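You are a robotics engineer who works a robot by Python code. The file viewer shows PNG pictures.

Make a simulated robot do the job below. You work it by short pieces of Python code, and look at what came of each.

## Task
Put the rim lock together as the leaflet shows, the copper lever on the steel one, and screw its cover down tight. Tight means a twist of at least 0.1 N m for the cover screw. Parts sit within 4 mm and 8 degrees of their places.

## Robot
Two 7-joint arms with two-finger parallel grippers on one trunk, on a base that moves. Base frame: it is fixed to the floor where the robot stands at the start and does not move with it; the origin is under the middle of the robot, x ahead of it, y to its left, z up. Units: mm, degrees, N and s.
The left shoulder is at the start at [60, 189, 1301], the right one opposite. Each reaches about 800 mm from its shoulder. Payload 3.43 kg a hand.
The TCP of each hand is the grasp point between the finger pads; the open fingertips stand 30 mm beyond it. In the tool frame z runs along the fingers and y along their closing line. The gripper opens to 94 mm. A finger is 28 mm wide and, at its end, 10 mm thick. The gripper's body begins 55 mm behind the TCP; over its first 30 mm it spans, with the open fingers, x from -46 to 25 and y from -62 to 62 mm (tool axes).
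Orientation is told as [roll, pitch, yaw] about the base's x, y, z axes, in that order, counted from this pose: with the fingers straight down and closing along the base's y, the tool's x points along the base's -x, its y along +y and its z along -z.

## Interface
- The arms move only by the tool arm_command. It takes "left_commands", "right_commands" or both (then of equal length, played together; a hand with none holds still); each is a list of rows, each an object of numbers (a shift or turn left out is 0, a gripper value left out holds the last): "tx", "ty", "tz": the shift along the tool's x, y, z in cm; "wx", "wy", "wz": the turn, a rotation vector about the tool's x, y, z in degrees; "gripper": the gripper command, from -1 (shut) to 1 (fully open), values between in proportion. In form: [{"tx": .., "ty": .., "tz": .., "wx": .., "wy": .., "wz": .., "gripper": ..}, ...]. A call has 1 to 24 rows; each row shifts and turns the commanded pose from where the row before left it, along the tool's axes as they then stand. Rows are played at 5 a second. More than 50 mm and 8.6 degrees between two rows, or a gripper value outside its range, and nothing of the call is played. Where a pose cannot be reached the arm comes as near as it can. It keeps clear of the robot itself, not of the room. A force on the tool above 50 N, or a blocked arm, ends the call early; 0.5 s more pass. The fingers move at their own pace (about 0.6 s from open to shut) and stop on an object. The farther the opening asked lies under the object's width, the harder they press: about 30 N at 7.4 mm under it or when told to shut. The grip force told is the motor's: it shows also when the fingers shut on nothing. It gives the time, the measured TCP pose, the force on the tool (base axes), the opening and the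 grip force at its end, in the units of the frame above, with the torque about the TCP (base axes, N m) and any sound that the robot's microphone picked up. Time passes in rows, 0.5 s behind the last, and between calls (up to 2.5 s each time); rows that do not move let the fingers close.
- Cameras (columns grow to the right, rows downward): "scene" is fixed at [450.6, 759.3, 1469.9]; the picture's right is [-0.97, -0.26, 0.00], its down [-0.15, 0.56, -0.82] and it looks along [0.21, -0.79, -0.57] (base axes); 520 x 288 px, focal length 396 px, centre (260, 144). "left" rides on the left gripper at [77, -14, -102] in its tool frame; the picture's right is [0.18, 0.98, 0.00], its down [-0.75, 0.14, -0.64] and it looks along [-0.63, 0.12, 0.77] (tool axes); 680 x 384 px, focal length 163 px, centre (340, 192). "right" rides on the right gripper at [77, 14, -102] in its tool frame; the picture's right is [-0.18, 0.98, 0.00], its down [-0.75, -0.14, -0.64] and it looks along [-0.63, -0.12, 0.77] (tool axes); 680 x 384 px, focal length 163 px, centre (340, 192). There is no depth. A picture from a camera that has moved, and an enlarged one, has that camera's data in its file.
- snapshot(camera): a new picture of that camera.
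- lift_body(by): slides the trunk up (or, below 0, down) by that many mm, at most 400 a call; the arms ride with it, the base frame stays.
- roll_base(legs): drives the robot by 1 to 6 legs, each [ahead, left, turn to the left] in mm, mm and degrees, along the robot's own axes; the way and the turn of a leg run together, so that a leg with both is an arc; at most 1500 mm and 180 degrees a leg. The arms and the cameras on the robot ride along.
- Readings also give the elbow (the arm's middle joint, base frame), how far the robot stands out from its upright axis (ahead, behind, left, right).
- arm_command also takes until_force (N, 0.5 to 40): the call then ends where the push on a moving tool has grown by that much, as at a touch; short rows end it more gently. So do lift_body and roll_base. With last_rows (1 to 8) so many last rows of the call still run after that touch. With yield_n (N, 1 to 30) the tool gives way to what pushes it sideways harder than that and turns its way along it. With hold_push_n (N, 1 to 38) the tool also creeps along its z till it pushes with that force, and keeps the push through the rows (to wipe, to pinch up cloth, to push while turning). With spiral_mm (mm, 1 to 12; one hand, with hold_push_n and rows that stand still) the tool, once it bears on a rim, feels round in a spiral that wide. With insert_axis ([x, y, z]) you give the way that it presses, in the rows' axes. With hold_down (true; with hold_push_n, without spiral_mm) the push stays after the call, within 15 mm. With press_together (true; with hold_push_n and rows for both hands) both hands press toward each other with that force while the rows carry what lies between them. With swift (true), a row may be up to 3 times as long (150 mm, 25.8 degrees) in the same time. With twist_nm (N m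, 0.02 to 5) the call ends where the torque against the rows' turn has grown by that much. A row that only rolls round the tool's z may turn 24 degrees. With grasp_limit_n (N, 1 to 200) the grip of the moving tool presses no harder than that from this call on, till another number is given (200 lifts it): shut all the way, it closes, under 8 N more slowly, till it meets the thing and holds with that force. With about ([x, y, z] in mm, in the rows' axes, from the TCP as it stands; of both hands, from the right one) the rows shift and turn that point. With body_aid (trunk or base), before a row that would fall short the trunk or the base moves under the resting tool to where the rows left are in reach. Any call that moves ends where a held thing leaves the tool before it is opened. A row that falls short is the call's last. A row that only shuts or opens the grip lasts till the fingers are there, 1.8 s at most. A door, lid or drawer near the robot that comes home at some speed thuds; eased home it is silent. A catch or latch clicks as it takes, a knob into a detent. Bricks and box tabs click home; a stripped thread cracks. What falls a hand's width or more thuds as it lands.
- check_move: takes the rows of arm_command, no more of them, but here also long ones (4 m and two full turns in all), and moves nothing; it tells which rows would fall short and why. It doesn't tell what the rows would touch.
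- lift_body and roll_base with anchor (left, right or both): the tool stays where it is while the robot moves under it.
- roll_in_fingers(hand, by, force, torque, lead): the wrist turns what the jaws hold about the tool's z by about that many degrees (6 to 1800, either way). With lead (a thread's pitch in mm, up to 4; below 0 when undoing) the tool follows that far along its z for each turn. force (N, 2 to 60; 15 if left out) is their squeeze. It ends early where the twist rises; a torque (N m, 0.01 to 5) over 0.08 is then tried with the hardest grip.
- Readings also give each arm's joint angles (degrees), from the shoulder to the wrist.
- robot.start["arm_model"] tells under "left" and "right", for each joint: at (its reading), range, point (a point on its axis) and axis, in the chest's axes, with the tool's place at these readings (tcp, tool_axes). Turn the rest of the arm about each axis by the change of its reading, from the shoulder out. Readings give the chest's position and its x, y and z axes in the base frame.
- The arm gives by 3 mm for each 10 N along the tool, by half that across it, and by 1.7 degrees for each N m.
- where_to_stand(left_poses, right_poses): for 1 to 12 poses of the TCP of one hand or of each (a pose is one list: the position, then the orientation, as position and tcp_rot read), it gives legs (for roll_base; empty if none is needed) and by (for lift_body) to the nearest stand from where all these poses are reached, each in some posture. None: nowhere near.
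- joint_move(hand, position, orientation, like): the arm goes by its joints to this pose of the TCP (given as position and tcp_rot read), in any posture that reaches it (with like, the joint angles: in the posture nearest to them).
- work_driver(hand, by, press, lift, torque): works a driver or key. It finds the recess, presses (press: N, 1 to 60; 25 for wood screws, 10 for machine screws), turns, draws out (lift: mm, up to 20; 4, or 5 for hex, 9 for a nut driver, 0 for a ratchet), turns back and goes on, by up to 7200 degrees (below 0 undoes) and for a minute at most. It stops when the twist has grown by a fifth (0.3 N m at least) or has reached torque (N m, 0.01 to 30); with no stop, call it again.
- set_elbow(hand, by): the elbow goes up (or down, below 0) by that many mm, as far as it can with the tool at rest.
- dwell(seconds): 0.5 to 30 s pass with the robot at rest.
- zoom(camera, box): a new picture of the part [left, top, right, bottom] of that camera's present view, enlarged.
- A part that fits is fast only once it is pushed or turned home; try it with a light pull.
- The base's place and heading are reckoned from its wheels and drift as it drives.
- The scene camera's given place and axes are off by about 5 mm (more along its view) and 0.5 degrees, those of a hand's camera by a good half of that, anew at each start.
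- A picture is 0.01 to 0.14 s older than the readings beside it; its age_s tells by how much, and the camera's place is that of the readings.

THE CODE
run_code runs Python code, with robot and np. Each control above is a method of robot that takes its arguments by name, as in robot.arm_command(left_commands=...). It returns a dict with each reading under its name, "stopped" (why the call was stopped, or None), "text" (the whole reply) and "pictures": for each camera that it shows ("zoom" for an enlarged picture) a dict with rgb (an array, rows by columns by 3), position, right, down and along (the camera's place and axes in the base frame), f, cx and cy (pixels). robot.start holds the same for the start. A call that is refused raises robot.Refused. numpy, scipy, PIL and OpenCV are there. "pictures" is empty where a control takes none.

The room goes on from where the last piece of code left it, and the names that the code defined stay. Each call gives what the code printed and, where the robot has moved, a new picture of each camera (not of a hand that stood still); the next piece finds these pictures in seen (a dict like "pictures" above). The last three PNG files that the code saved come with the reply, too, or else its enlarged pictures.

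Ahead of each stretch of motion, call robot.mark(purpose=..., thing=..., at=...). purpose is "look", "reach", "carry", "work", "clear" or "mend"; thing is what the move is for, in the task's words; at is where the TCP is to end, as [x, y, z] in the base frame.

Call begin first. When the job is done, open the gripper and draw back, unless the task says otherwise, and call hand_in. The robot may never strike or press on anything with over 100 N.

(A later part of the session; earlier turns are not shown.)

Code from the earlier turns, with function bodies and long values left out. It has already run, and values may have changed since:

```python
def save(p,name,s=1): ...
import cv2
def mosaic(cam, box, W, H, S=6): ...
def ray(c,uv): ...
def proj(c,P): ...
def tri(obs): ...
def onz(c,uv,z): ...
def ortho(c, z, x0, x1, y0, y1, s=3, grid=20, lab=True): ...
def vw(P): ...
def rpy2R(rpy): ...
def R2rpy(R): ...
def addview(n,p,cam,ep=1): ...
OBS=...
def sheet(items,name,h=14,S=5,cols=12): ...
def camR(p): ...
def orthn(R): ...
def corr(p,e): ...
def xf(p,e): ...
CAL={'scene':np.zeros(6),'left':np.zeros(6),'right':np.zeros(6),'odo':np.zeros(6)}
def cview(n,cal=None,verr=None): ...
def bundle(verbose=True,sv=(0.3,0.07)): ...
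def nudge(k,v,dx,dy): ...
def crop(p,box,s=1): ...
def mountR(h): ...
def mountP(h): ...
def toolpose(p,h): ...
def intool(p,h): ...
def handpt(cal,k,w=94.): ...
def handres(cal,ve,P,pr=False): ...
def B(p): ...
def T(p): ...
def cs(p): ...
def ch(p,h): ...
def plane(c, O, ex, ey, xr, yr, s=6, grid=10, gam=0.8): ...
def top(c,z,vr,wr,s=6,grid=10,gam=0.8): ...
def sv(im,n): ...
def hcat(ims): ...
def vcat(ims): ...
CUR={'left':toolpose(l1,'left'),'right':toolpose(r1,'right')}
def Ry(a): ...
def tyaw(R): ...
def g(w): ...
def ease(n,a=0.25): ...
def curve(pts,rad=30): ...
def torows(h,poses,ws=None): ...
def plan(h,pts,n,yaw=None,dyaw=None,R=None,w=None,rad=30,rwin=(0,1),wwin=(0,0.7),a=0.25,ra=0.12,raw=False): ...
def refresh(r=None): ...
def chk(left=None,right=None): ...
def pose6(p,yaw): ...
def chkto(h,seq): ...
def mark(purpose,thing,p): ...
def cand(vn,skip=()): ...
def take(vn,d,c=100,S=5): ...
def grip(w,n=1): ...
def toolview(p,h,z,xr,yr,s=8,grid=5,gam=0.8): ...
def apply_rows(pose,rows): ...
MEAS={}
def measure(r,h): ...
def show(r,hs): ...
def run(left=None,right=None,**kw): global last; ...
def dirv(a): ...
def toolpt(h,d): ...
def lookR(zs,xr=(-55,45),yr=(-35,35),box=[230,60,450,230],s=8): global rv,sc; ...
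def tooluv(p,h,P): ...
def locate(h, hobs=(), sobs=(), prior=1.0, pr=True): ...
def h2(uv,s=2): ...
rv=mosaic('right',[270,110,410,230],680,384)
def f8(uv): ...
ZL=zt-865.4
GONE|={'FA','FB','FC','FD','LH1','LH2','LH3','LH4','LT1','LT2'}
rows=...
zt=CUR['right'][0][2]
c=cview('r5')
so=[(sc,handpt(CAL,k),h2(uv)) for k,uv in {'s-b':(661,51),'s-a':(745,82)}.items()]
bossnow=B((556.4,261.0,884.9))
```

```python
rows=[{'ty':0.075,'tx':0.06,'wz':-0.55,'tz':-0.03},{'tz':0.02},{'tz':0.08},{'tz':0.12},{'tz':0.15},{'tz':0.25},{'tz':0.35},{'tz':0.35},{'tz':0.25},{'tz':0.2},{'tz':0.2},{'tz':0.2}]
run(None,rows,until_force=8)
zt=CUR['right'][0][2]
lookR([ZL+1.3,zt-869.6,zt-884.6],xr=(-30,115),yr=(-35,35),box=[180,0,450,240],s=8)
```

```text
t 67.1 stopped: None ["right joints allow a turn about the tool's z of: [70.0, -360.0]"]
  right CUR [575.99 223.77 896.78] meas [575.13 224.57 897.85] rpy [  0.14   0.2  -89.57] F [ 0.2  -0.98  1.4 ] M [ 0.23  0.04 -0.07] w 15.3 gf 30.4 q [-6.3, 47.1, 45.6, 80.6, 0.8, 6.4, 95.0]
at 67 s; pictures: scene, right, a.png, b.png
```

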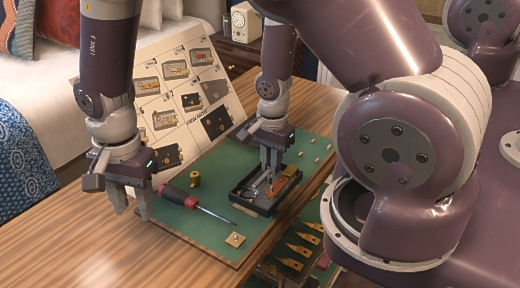

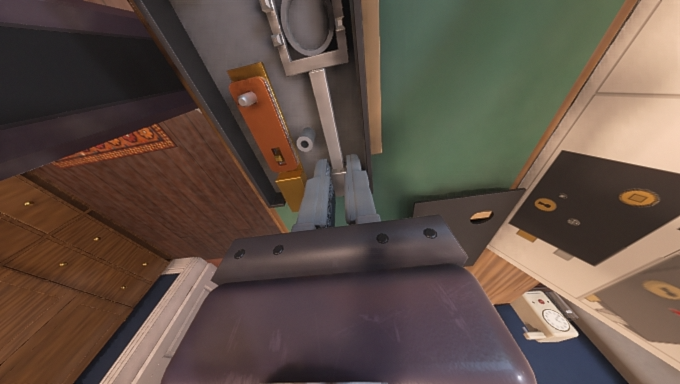

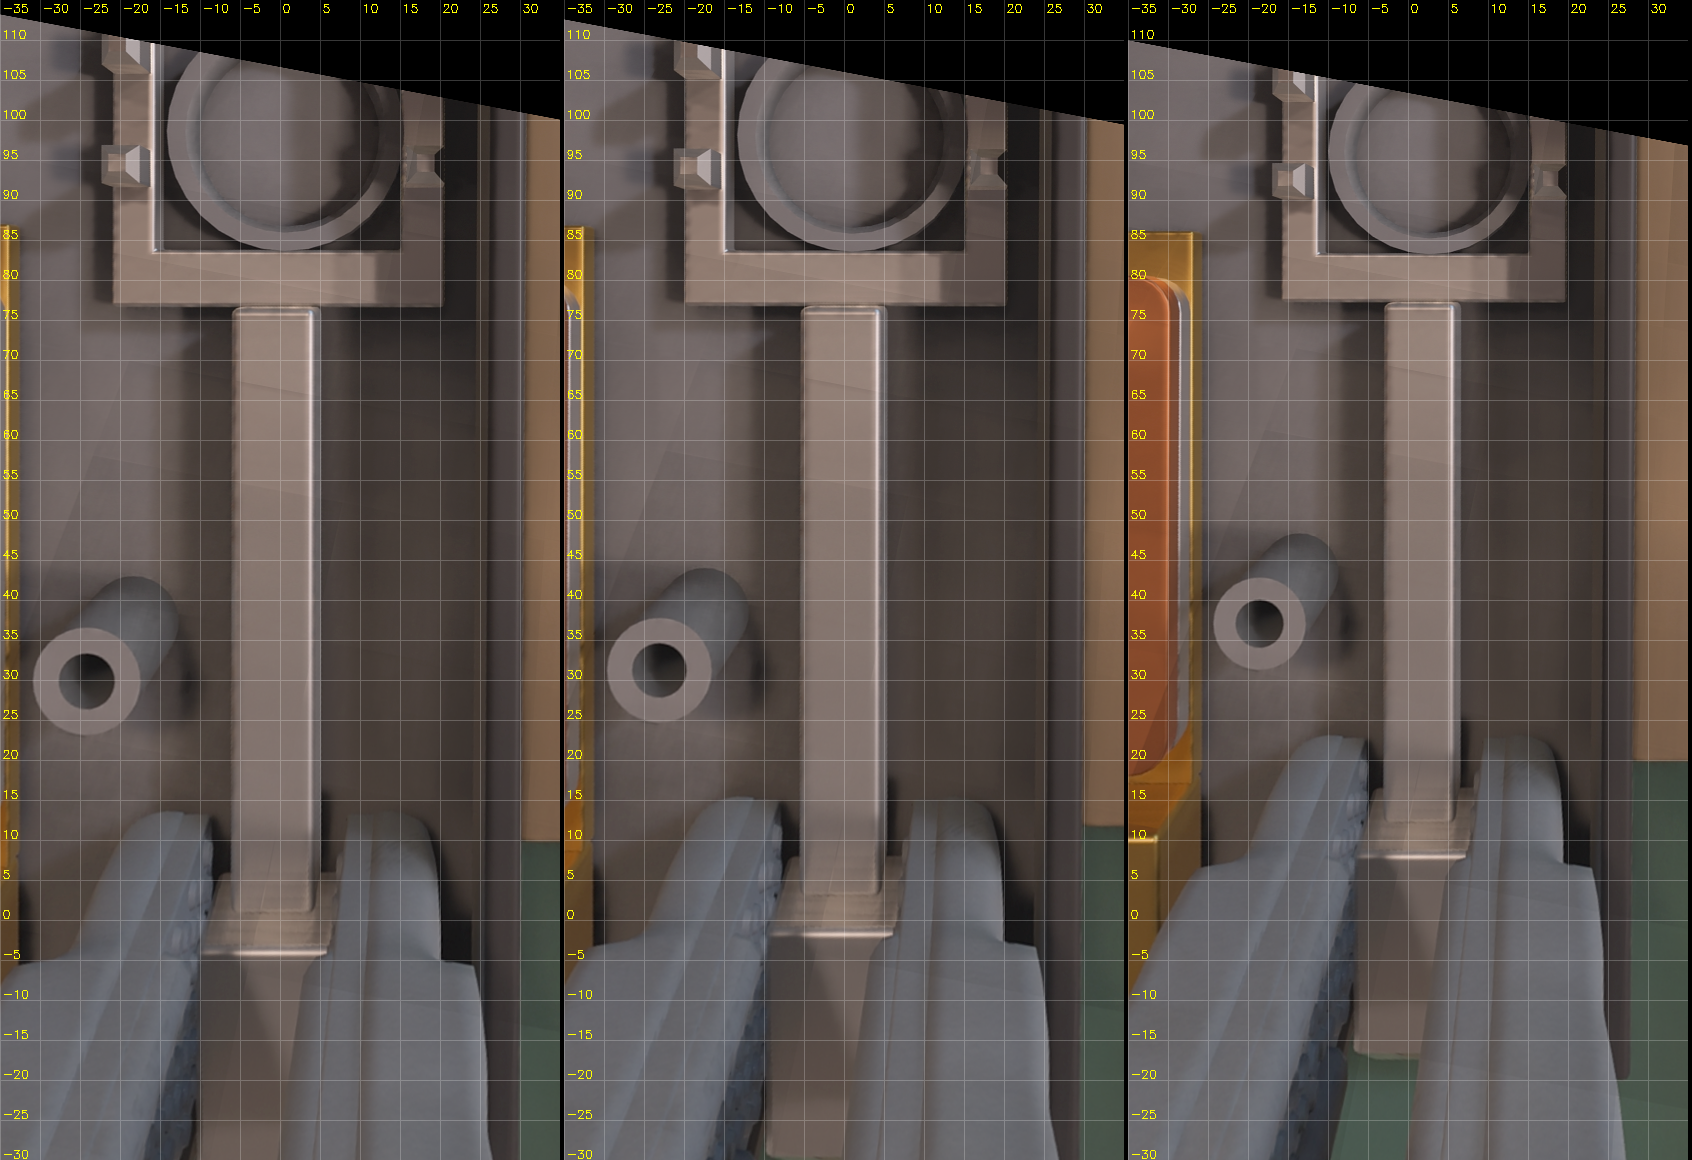

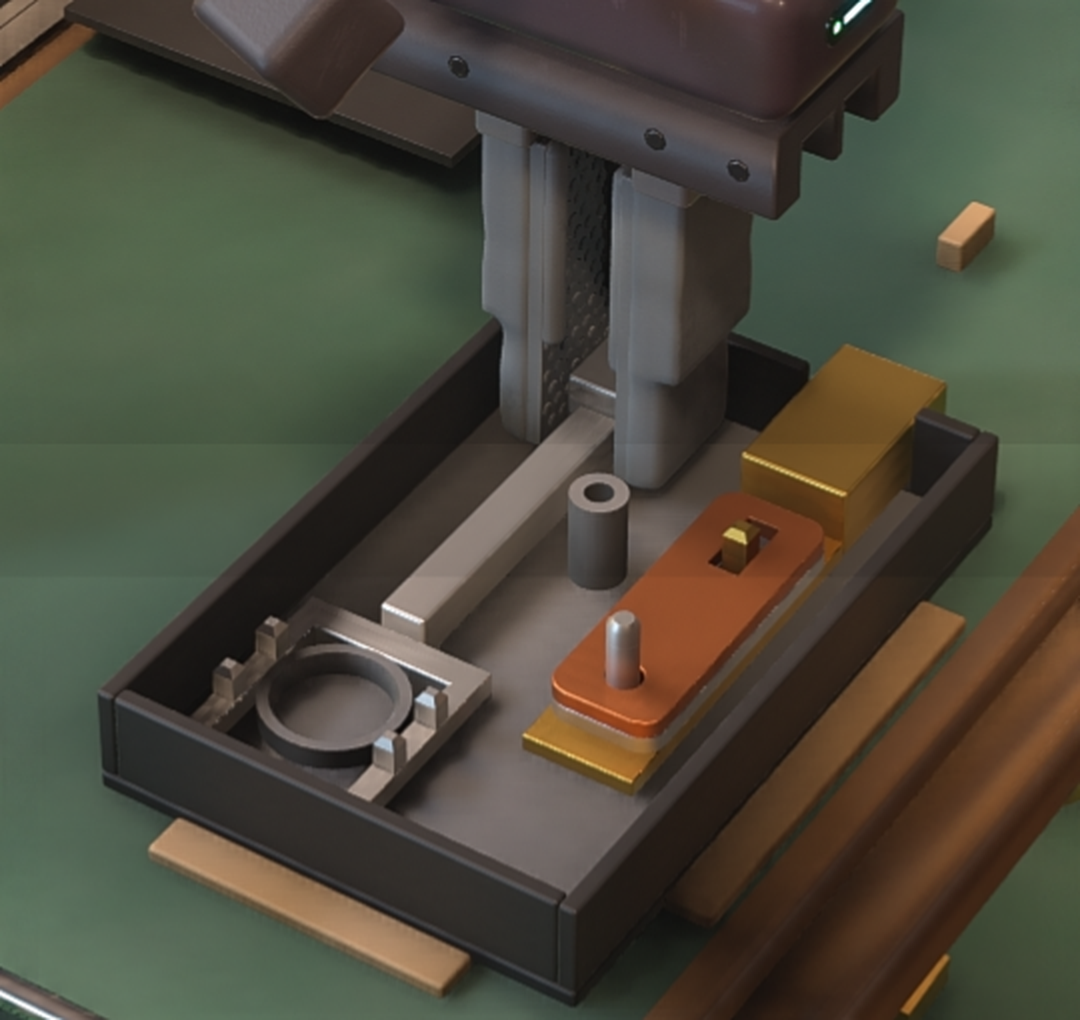

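```python
run(None,[{'tx':-0.09,'ty':0.01,'wz':0.2,'tz':-0.02},{'tx':-0.09,'ty':0.01,'wz':0.2}],until_force=8)
zt=T(MEAS['right'][0])[2]
lookR([ZL,zt-869.6,zt-884.6],xr=(20,115),yr=(-35,35),box=[180,0,450,240],s=8)
# follower from earlier pictures
sv(vcat([hcat([top(cview(v),z,(675,725),(330,388),8,5) for v in('r3','r1','mat')]) for z in(895,873.5)]),'c.png')
```

```text
t 67.8 stopped: None ["right joints allow a turn about the tool's z of: [70.0, -360.0]"]
  right CUR [576.15 222.05 897.13] meas [576.04 222.22 897.48] rpy [  0.15   0.07 -89.59] F [1.22 1.11 3.9 ] M [-0.    0.04 -0.04] w 15.2 gf 29.8 q [-6.1, 47.1, 45.7, 80.4, -0.5, 6.5, 96.1]
at 68 s; pictures: scene, a.png, b.png, c.png
```

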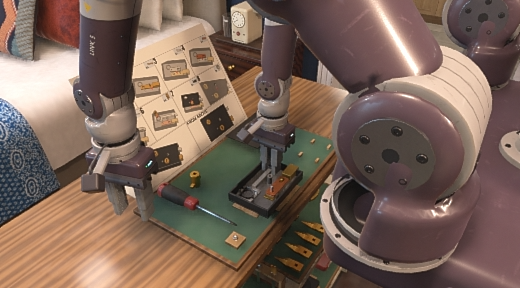

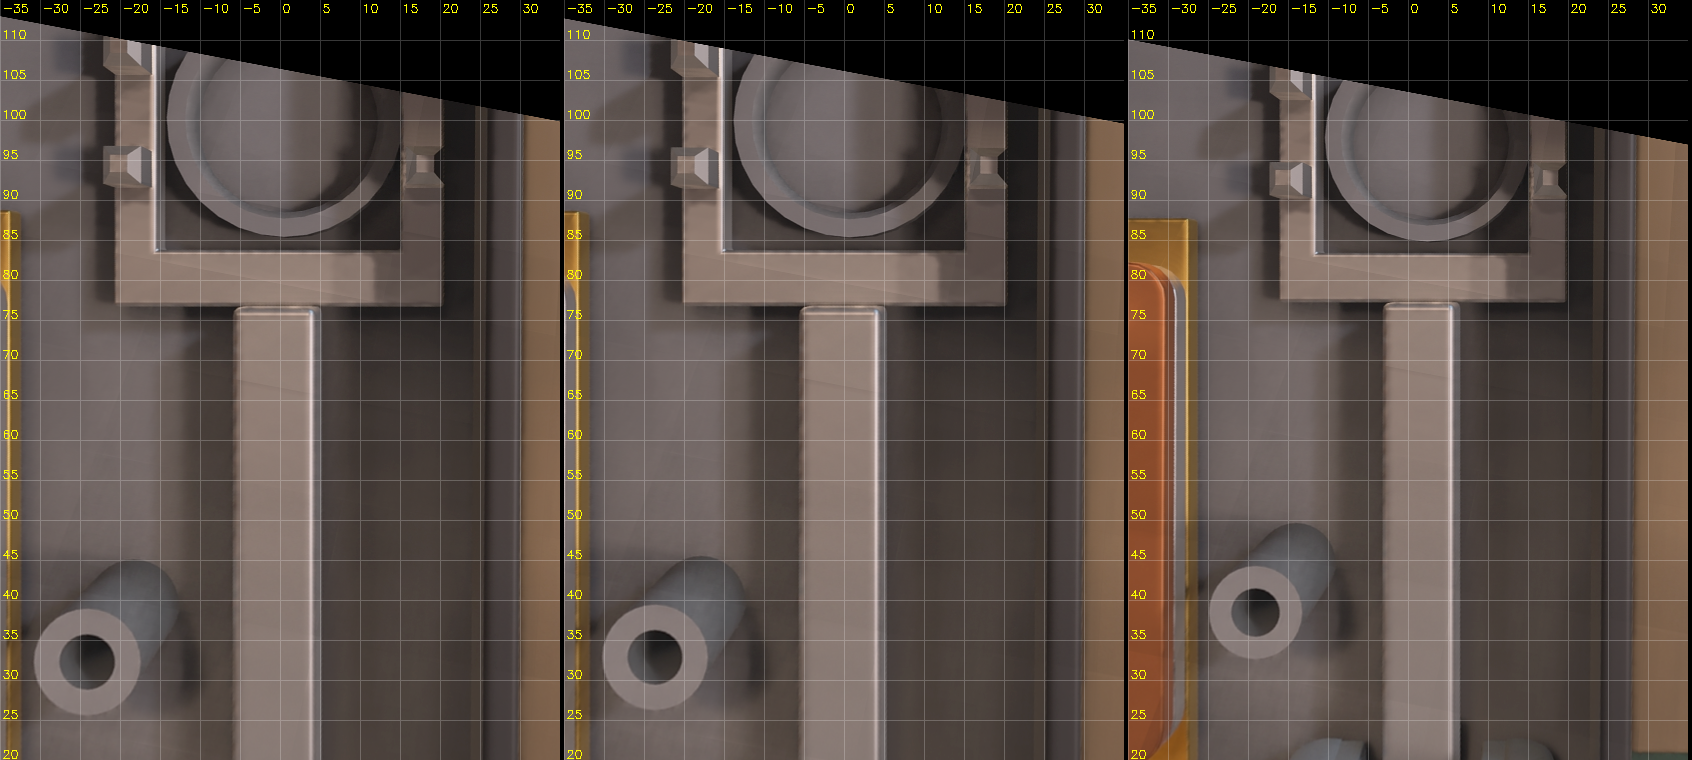

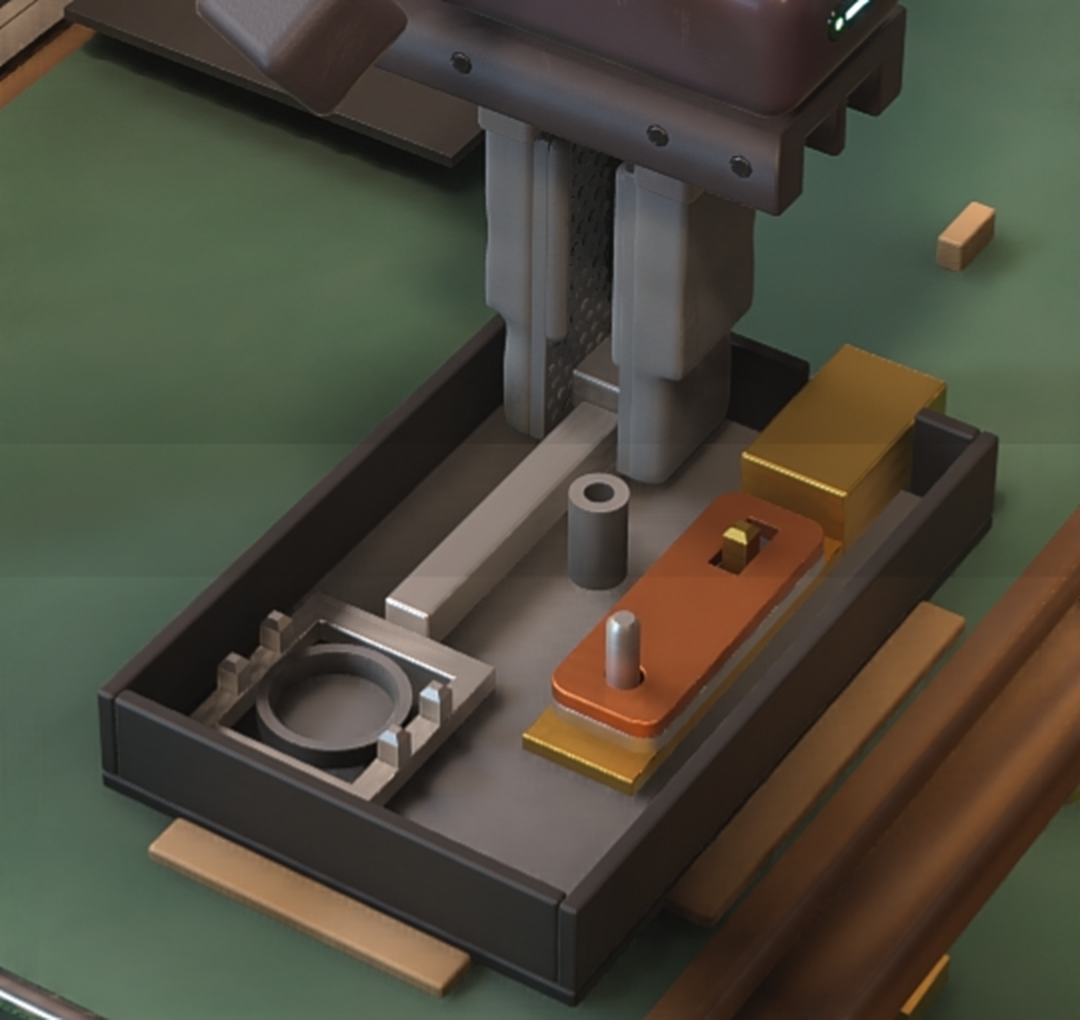

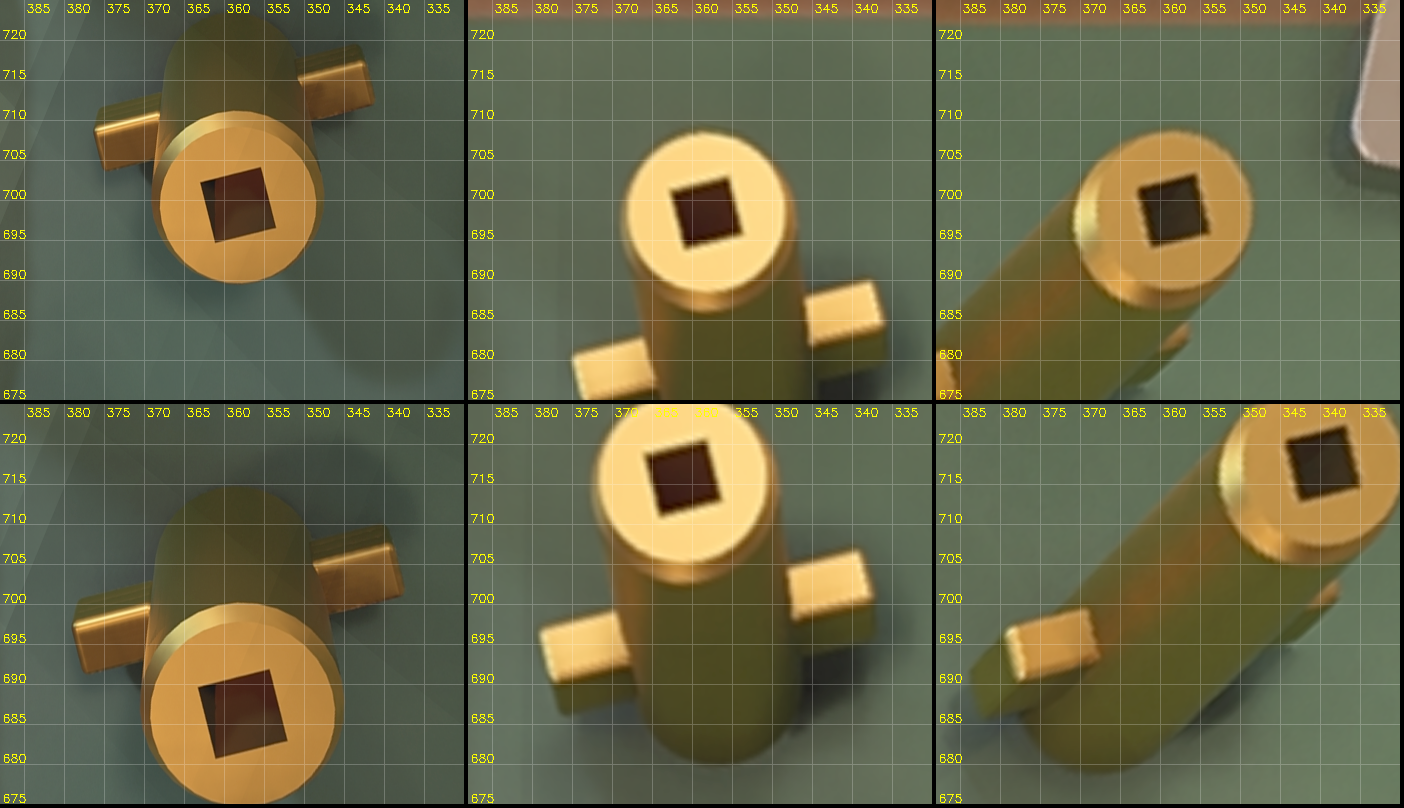

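```python
p=T(CUR['right'][0])
mark('clear','latch',(p[0],p[1],935))
run(None,grip(21))
mark('reach','follower',(698.7,358.2,908))
Rr=plan('right',[(p[0],p[1]+0.6,965),(668.8,88.9,965),(668.8,88.9,935)],15,yaw=-70.5,rad=30,rwin=(0.3,1))
Rr[6]['gripper']=g(36)
Lr=plan('left',[(698.7,375,985),(698.7,358.2,938)],15,yaw=-76.6,w=36,rad=50)
chk(Lr,Rr);run(Lr,Rr)
def lookL(zs,xr=(-45,45),yr=(-35,35),box=[230,60,450,230],s=8,sb=[220,135,310,220]):
    global lv,sc
    lv=mosaic('left',box,680,384)
    sv(hcat([toolview(lv,'left',z,xr,yr,s) for z in zs]),'a.png')
    sc=mosaic('scene',sb,520,288);save(sc,'b.png',2)
zt=CUR['left'][0][2]
lookL([zt-895,zt-873.5])
```

```text
t 68.8 stopped: None ["right joints allow a turn about the tool's z of: [70.0, -360.0]"]
  right CUR [575.98 222.07 897.32] meas [575.57 222.13 897.76] rpy [  0.05   0.05 -89.58] F [ 0.02  0.95 -0.3 ] M [-0.02  0.    0.01] w 21.3 gf 0.1 q [-6.1, 47.0, 45.7, 80.5, -0.7, 6.6, 96.3]
every row is in reach
t 73.0 stopped: None ["left joints allow a turn about the tool's z of: [120.0, -220.0]", "right joints allow a turn about the tool's z of: [110.0, -230.0]"]
  left CUR [698.62 357.77 938.19] meas [698.44 356.78 938.63] rpy [ -0.08   0.01 -76.85] F [ 0.68 -0.84 -0.9 ] M [-0.01 -0.   -0.02] w 36.6 gf 0.1 q [-24.1, 70.2, 14.7, 57.1, 0.1, 37.8, -52.9]
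  right CUR [668.55  88.89 935.23] meas [667.98  88.85 935.77] rpy [ -0.22  -0.07 -70.58] F [-0.35 -0.21 -0.3 ] M [ 0.02 -0.02  0.01] w 36.5 gf 0.1 q [12.5, 54.5, 32.5, 66.7, -0.5, 26.3, 58.6]
at 73 s; pictures: scene, right, left, a.png, b.png
```

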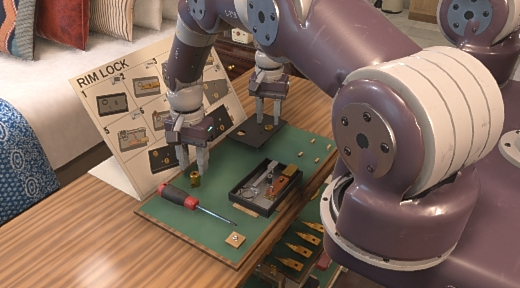

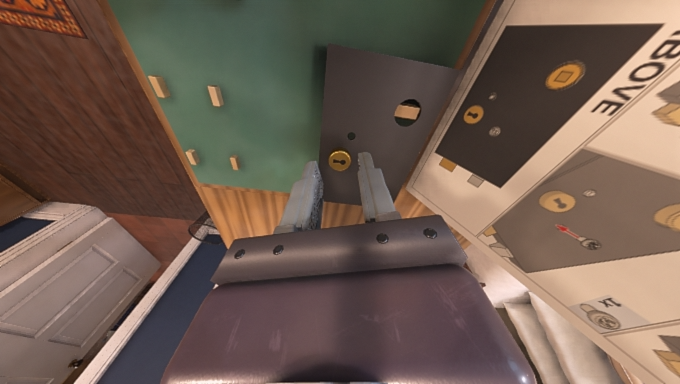

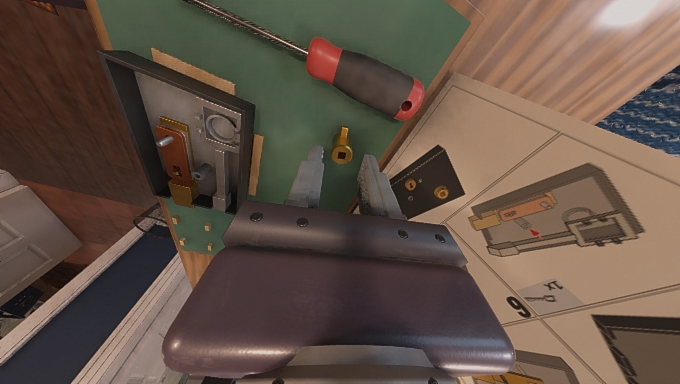

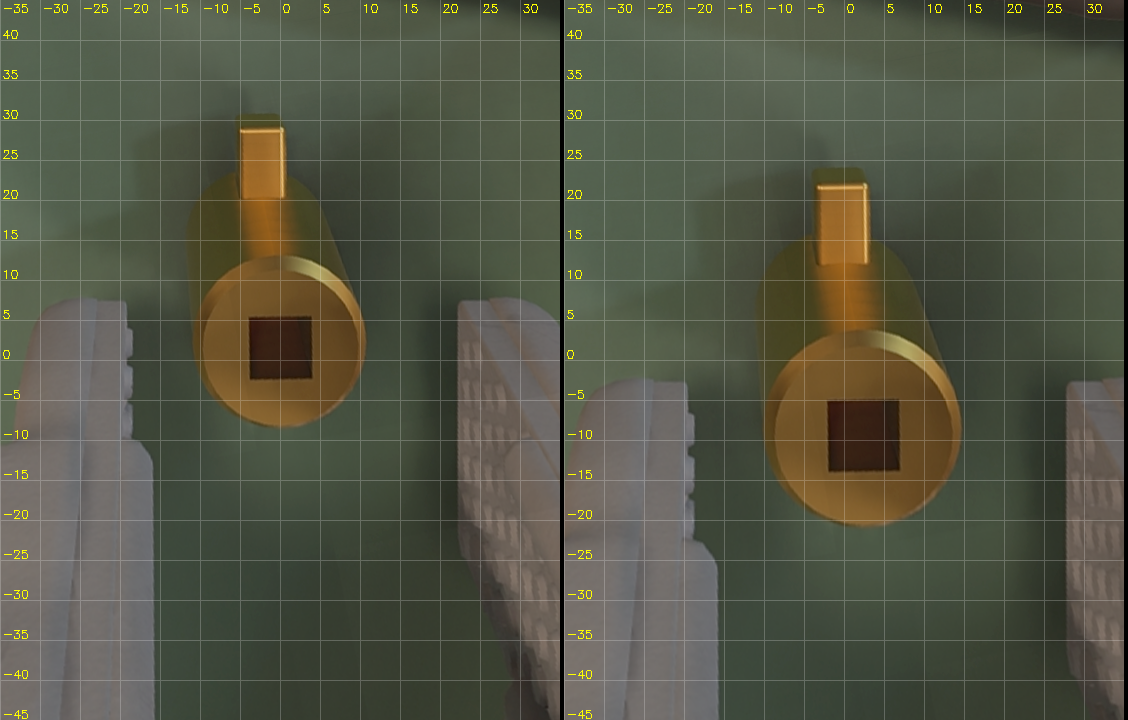

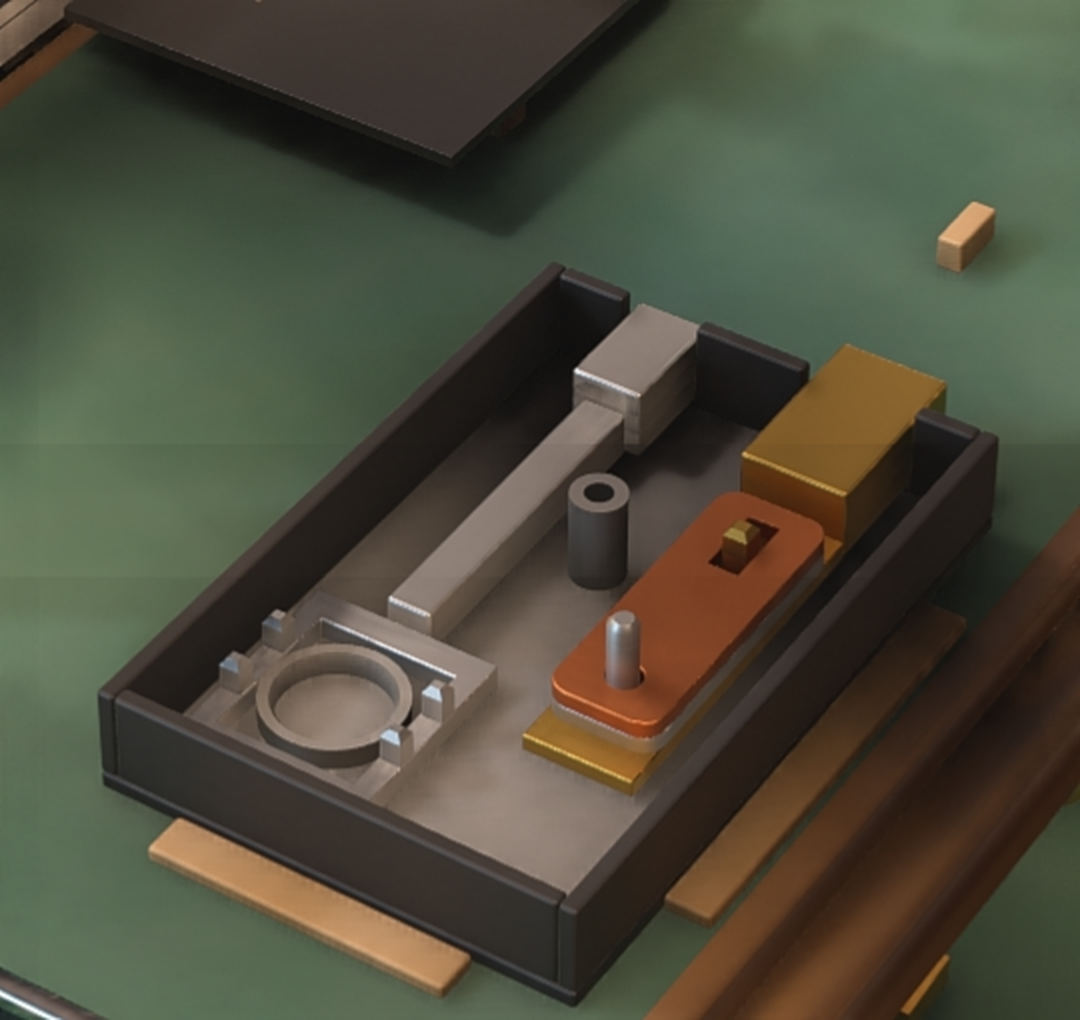

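```python
l7=mosaic('left',[90,0,480,240],680,384);addview('l7',l7,'left')
OBS['foltop']['l7']=tuple(tooluv(l7,'left',np.array([1.5,0.05,zt-895])))
p=toolpt('left',(1.3,0,0))
run(plan('left',[(p[0],p[1],908)],5,a=0.4)+grip(0))
zt=CUR['left'][0][2];ZF=zt-895
lookL([zt-895,zt-873.5,zt-861.3])
```

```text
t 74.8 stopped: None ["left joints allow a turn about the tool's z of: [120.0, -220.0]"]
  left CUR [698.59 358.63 908.29] meas [699.2  357.67 908.96] rpy [ -0.16   0.03 -76.89] F [-1.77 -0.03 -0.6 ] M [-0.03  0.    0.04] w 20.8 gf 29.8 q [-23.9, 75.7, 13.9, 53.0, 0.1, 37.4, -53.1]
at 75 s; pictures: scene, left, a.png, b.png
```

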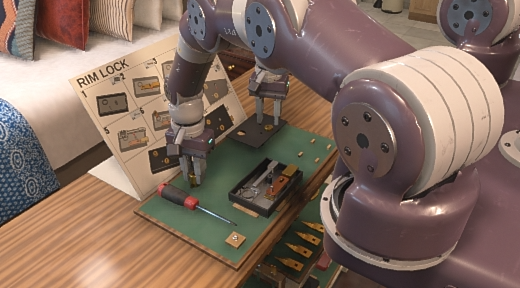

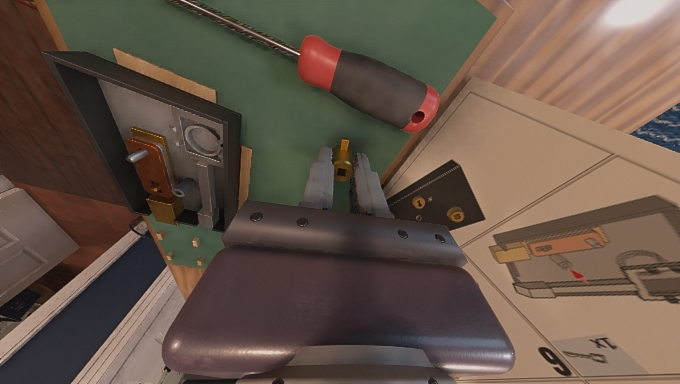

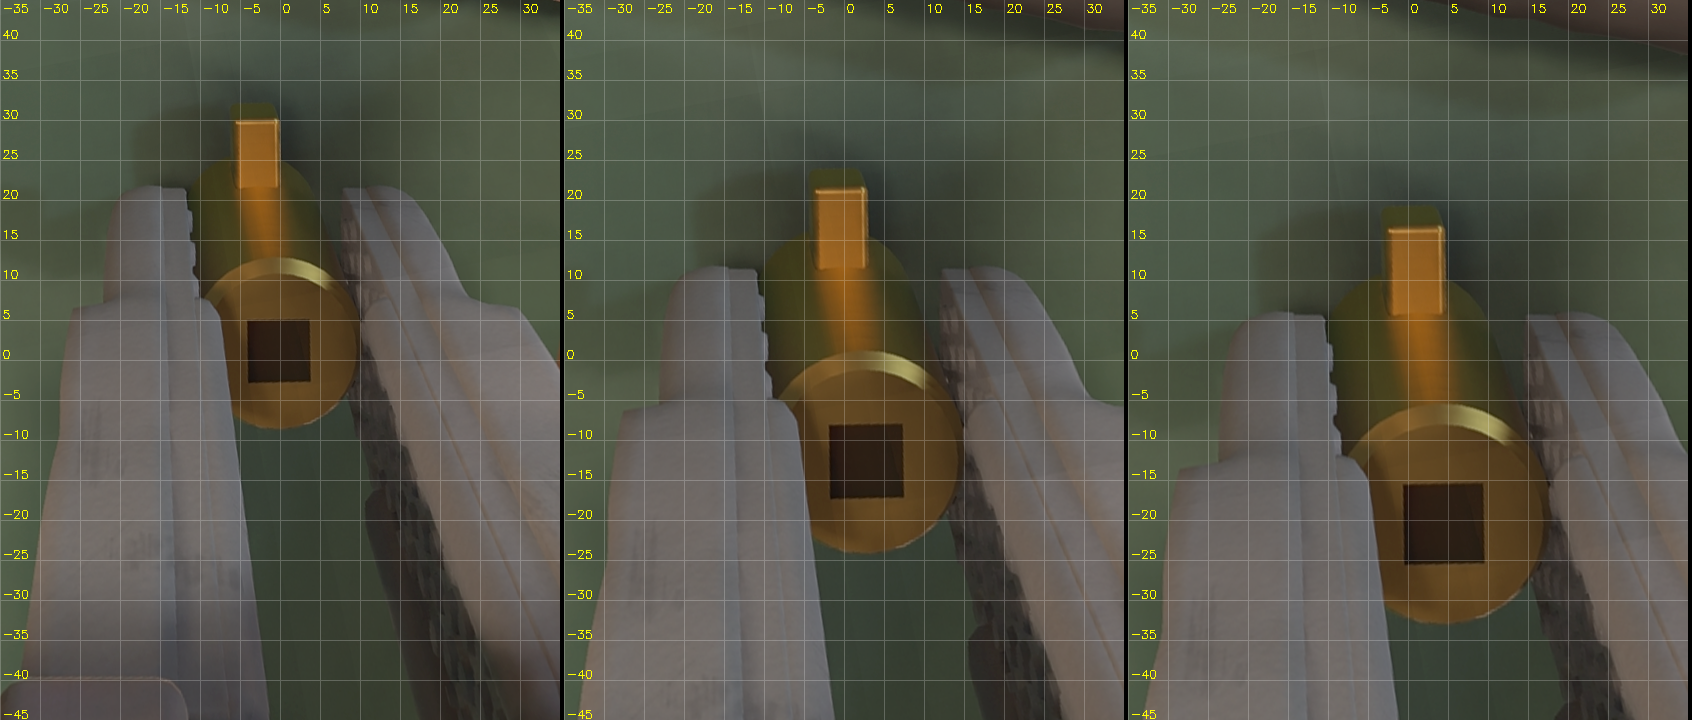

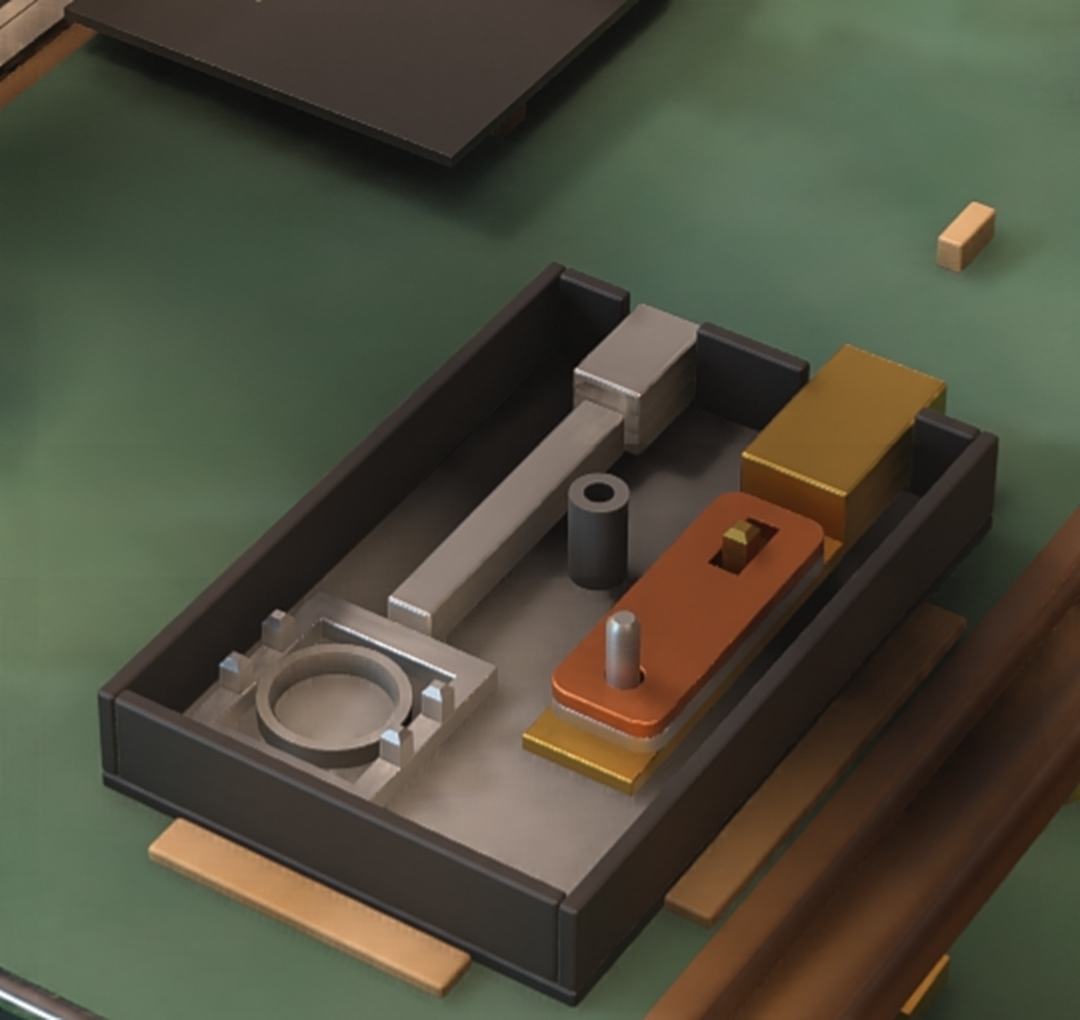

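```python
GONE|={'foltop'}
p=T(CUR['left'][0])
mark('carry','follower',(576.9,322.9,911.5))
run(plan('left',[(p[0],p[1],962),(576.9,322.9,962),(576.9,322.9,921.5)],15,yaw=0.3,rad=24,rwin=(0.1,0.85)))
zt=CUR['left'][0][2]
lookL([ZF,ZF+21.5,zt-869.5])
```

```text
t 78.2 stopped: None ["left joints allow a turn about the tool's z of: [200.0, -130.0]"]
  left CUR [577.09 322.62 921.6 ] meas [577.52 321.95 921.84] rpy [-0.11 -0.23  0.13] F [ 0.07  0.13 -1.2 ] M [-0.01  0.02  0.  ] w 20.8 gf 29.4 q [-35.3, 56.5, 28.1, 76.2, -0.3, 18.9, 35.7]
at 78 s; pictures: scene, left, a.png, b.png
```

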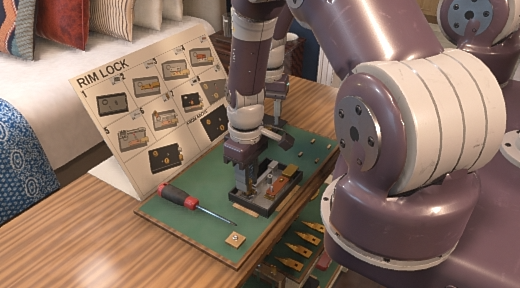

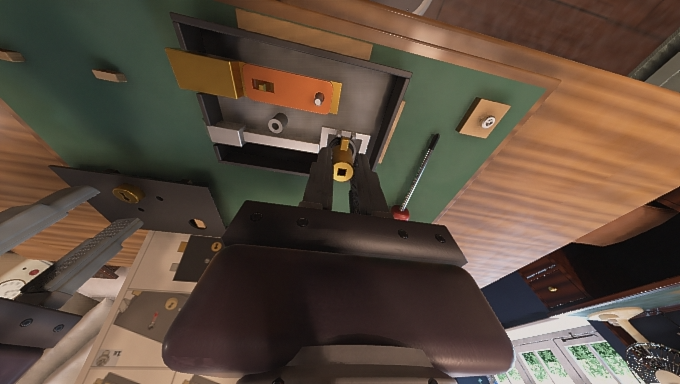

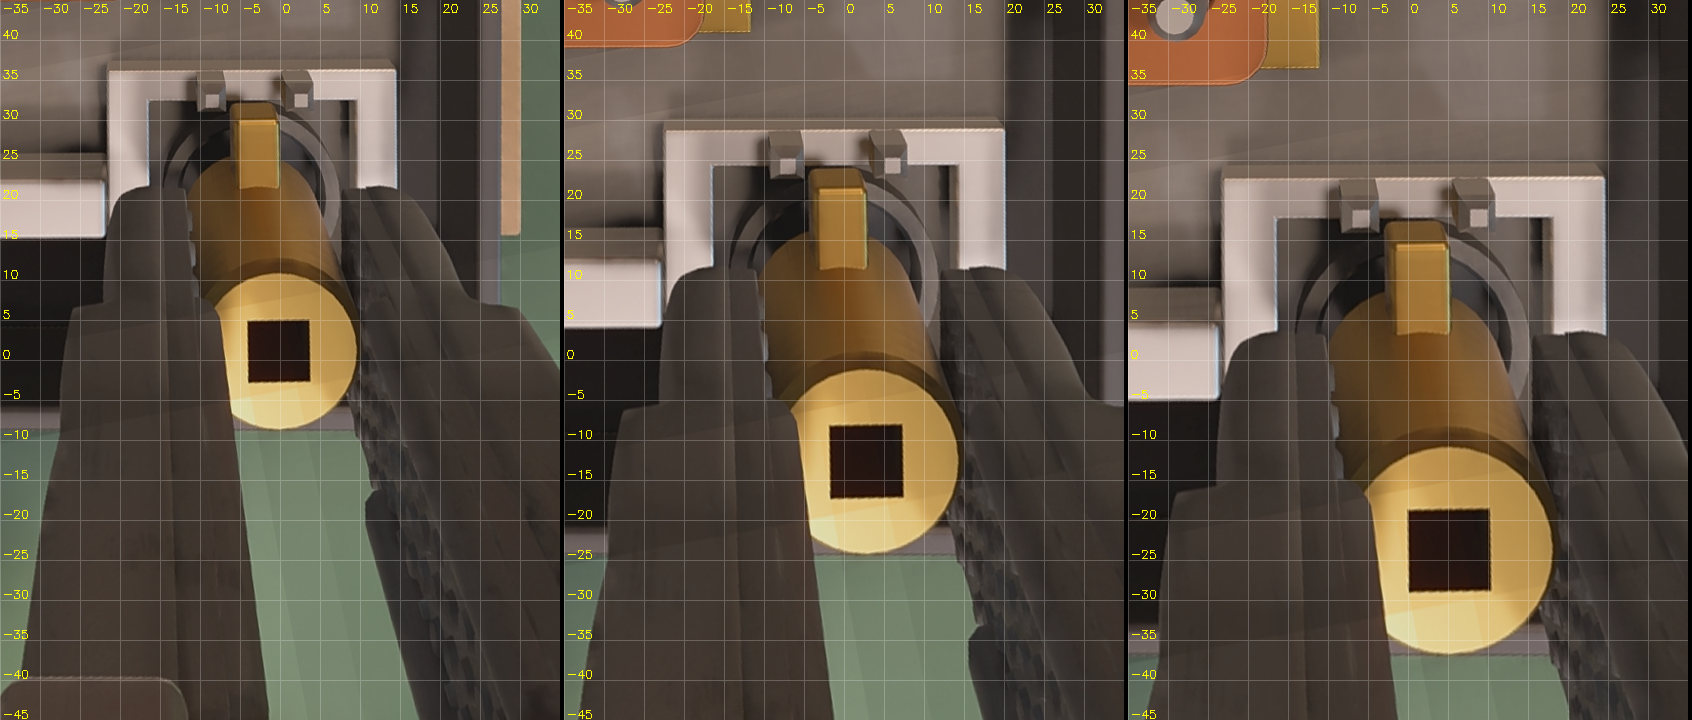

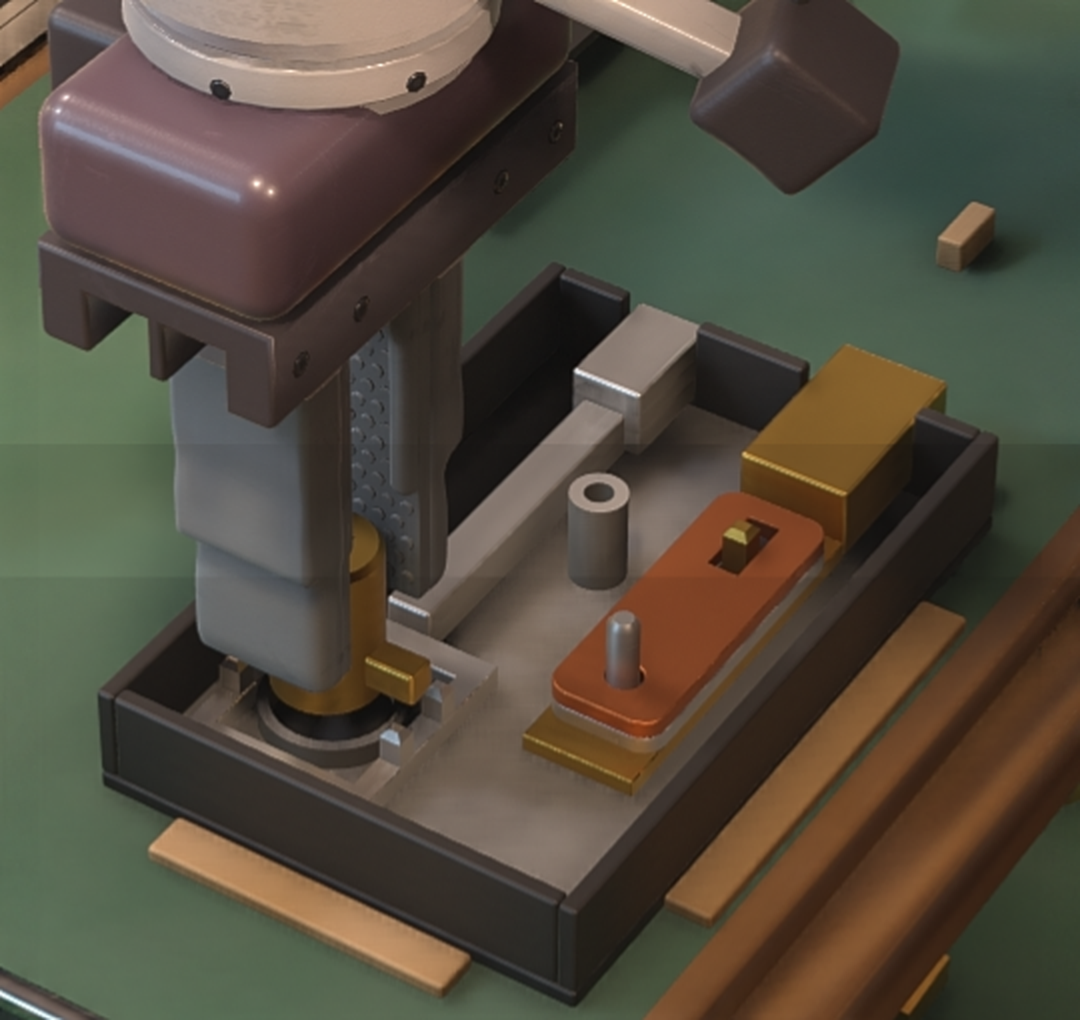

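```python
def circ(c,r,n=60):
    t=np.linspace(0,2*np.pi,n,endpoint=False);return np.asarray(c,float)+np.stack([r*np.cos(t),r*np.sin(t),0*t],1)
def overlay(c,sets,center,half=90,S=5,gam=0.6):
    u=proj(c,center);q=crop(c,(max(0,u[0]-half),max(0,u[1]-half),u[0]+half,u[1]+half),S);im=(255*(q['rgb']/255.)**gam).astype(np.uint8)
    for P,col in sets:
        for x,y in proj(q,P): cv2.circle(im,(int(round(x)),int(round(y))),1,col,-1)
    return im
so=[(sc,handpt(CAL,k),h2(uv)) for k,uv in {'s+a':(302,363),'s+b':(362,308),'s-b':(503,181),'s-a':(558,131)}.items()]
ringnow=B((575.85,322.65,869.55))
p_,R_=locate('left',[(ringnow,(2.3,0.65,zt-869.5))],so)
print('ring in tool',R_.T@(ringnow-p_))
cl=corr(intool(lv,'left'),CAL['left'])
sv(hcat([overlay(cl,[((circ(ringnow,14.6)-p_)@R_,(0,255,255)),((circ(ringnow,12.2)-p_)@R_,(0,255,255)),(circ((1.1,-0.2,47),11),(255,0,0))],np.array([5,0,45]),110,4),
 overlay(cs(sc),[(circ(ringnow,14.6),(0,255,255)),(circ((1.1,-0.2,47),11)@R_.T+p_,(255,0,0))],ringnow,70,6)]),'a.png')
```

```text
located [577.62 322.07 921.48] [-0.09 -0.35  0.12] res [-0.1  1.6 -0.3 -0.1 -0.1 -0.2 -0.7 -0.6 -1.  -0.6]
ring in tool [ 2.08  0.67 51.92]
at 78 s; pictures: a.png
```

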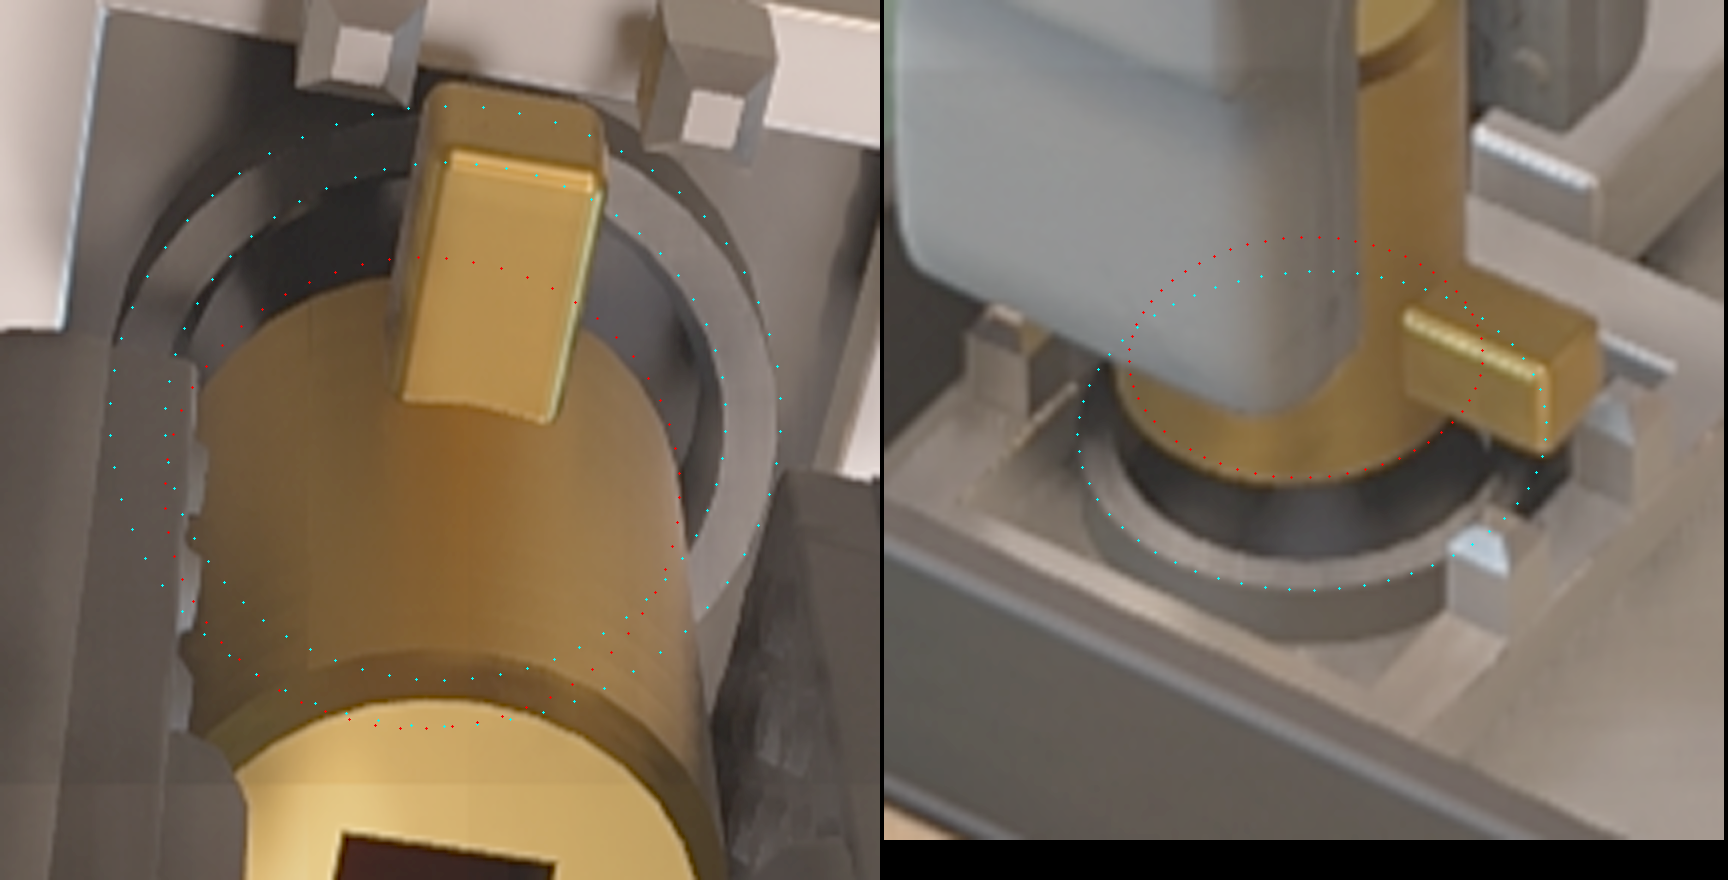

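```python
CUR['left']=(p_,CUR['left'][1])
rows=[{'tx':0.12,'ty':0.05,'tz':0.06},{'tx':0.05,'ty':0.02,'tz':0.1},{'tz':0.15},{'tz':0.2},{'tz':0.2},{'tz':0.2},{'tz':0.2},{'tz':0.2}]
run(rows,until_force=7)
zt=T(MEAS['left'][0])[2]
lookL([ZF,ZF+21.5,zt-869.5])
```

```text
t 80.3 stopped: stopped in row 8 (left hand): the force on the tool changed by as much as was asked; the commanded pose now lies on the row's line, as far along as the tool got ["left joints allow a turn about the tool's z of: [200.0, -130.0]", "stopped in row 8 (left hand): the force on the tool changed by as much as was asked; the commanded pose now lies on the row's line, as far along as the tool got"]
  left CUR [574.77 321.77 913.18] meas [574.77 321.77 913.18] rpy [-0.18 -0.15  0.17] F [ 0.35 -0.1   0.1 ] M [-0.02 -0.01  0.03] w 20.8 gf 30.3 q [-35.4, 57.7, 28.3, 75.5, -0.3, 18.2, 35.8]
at 80 s; pictures: scene, left, a.png, b.png
```

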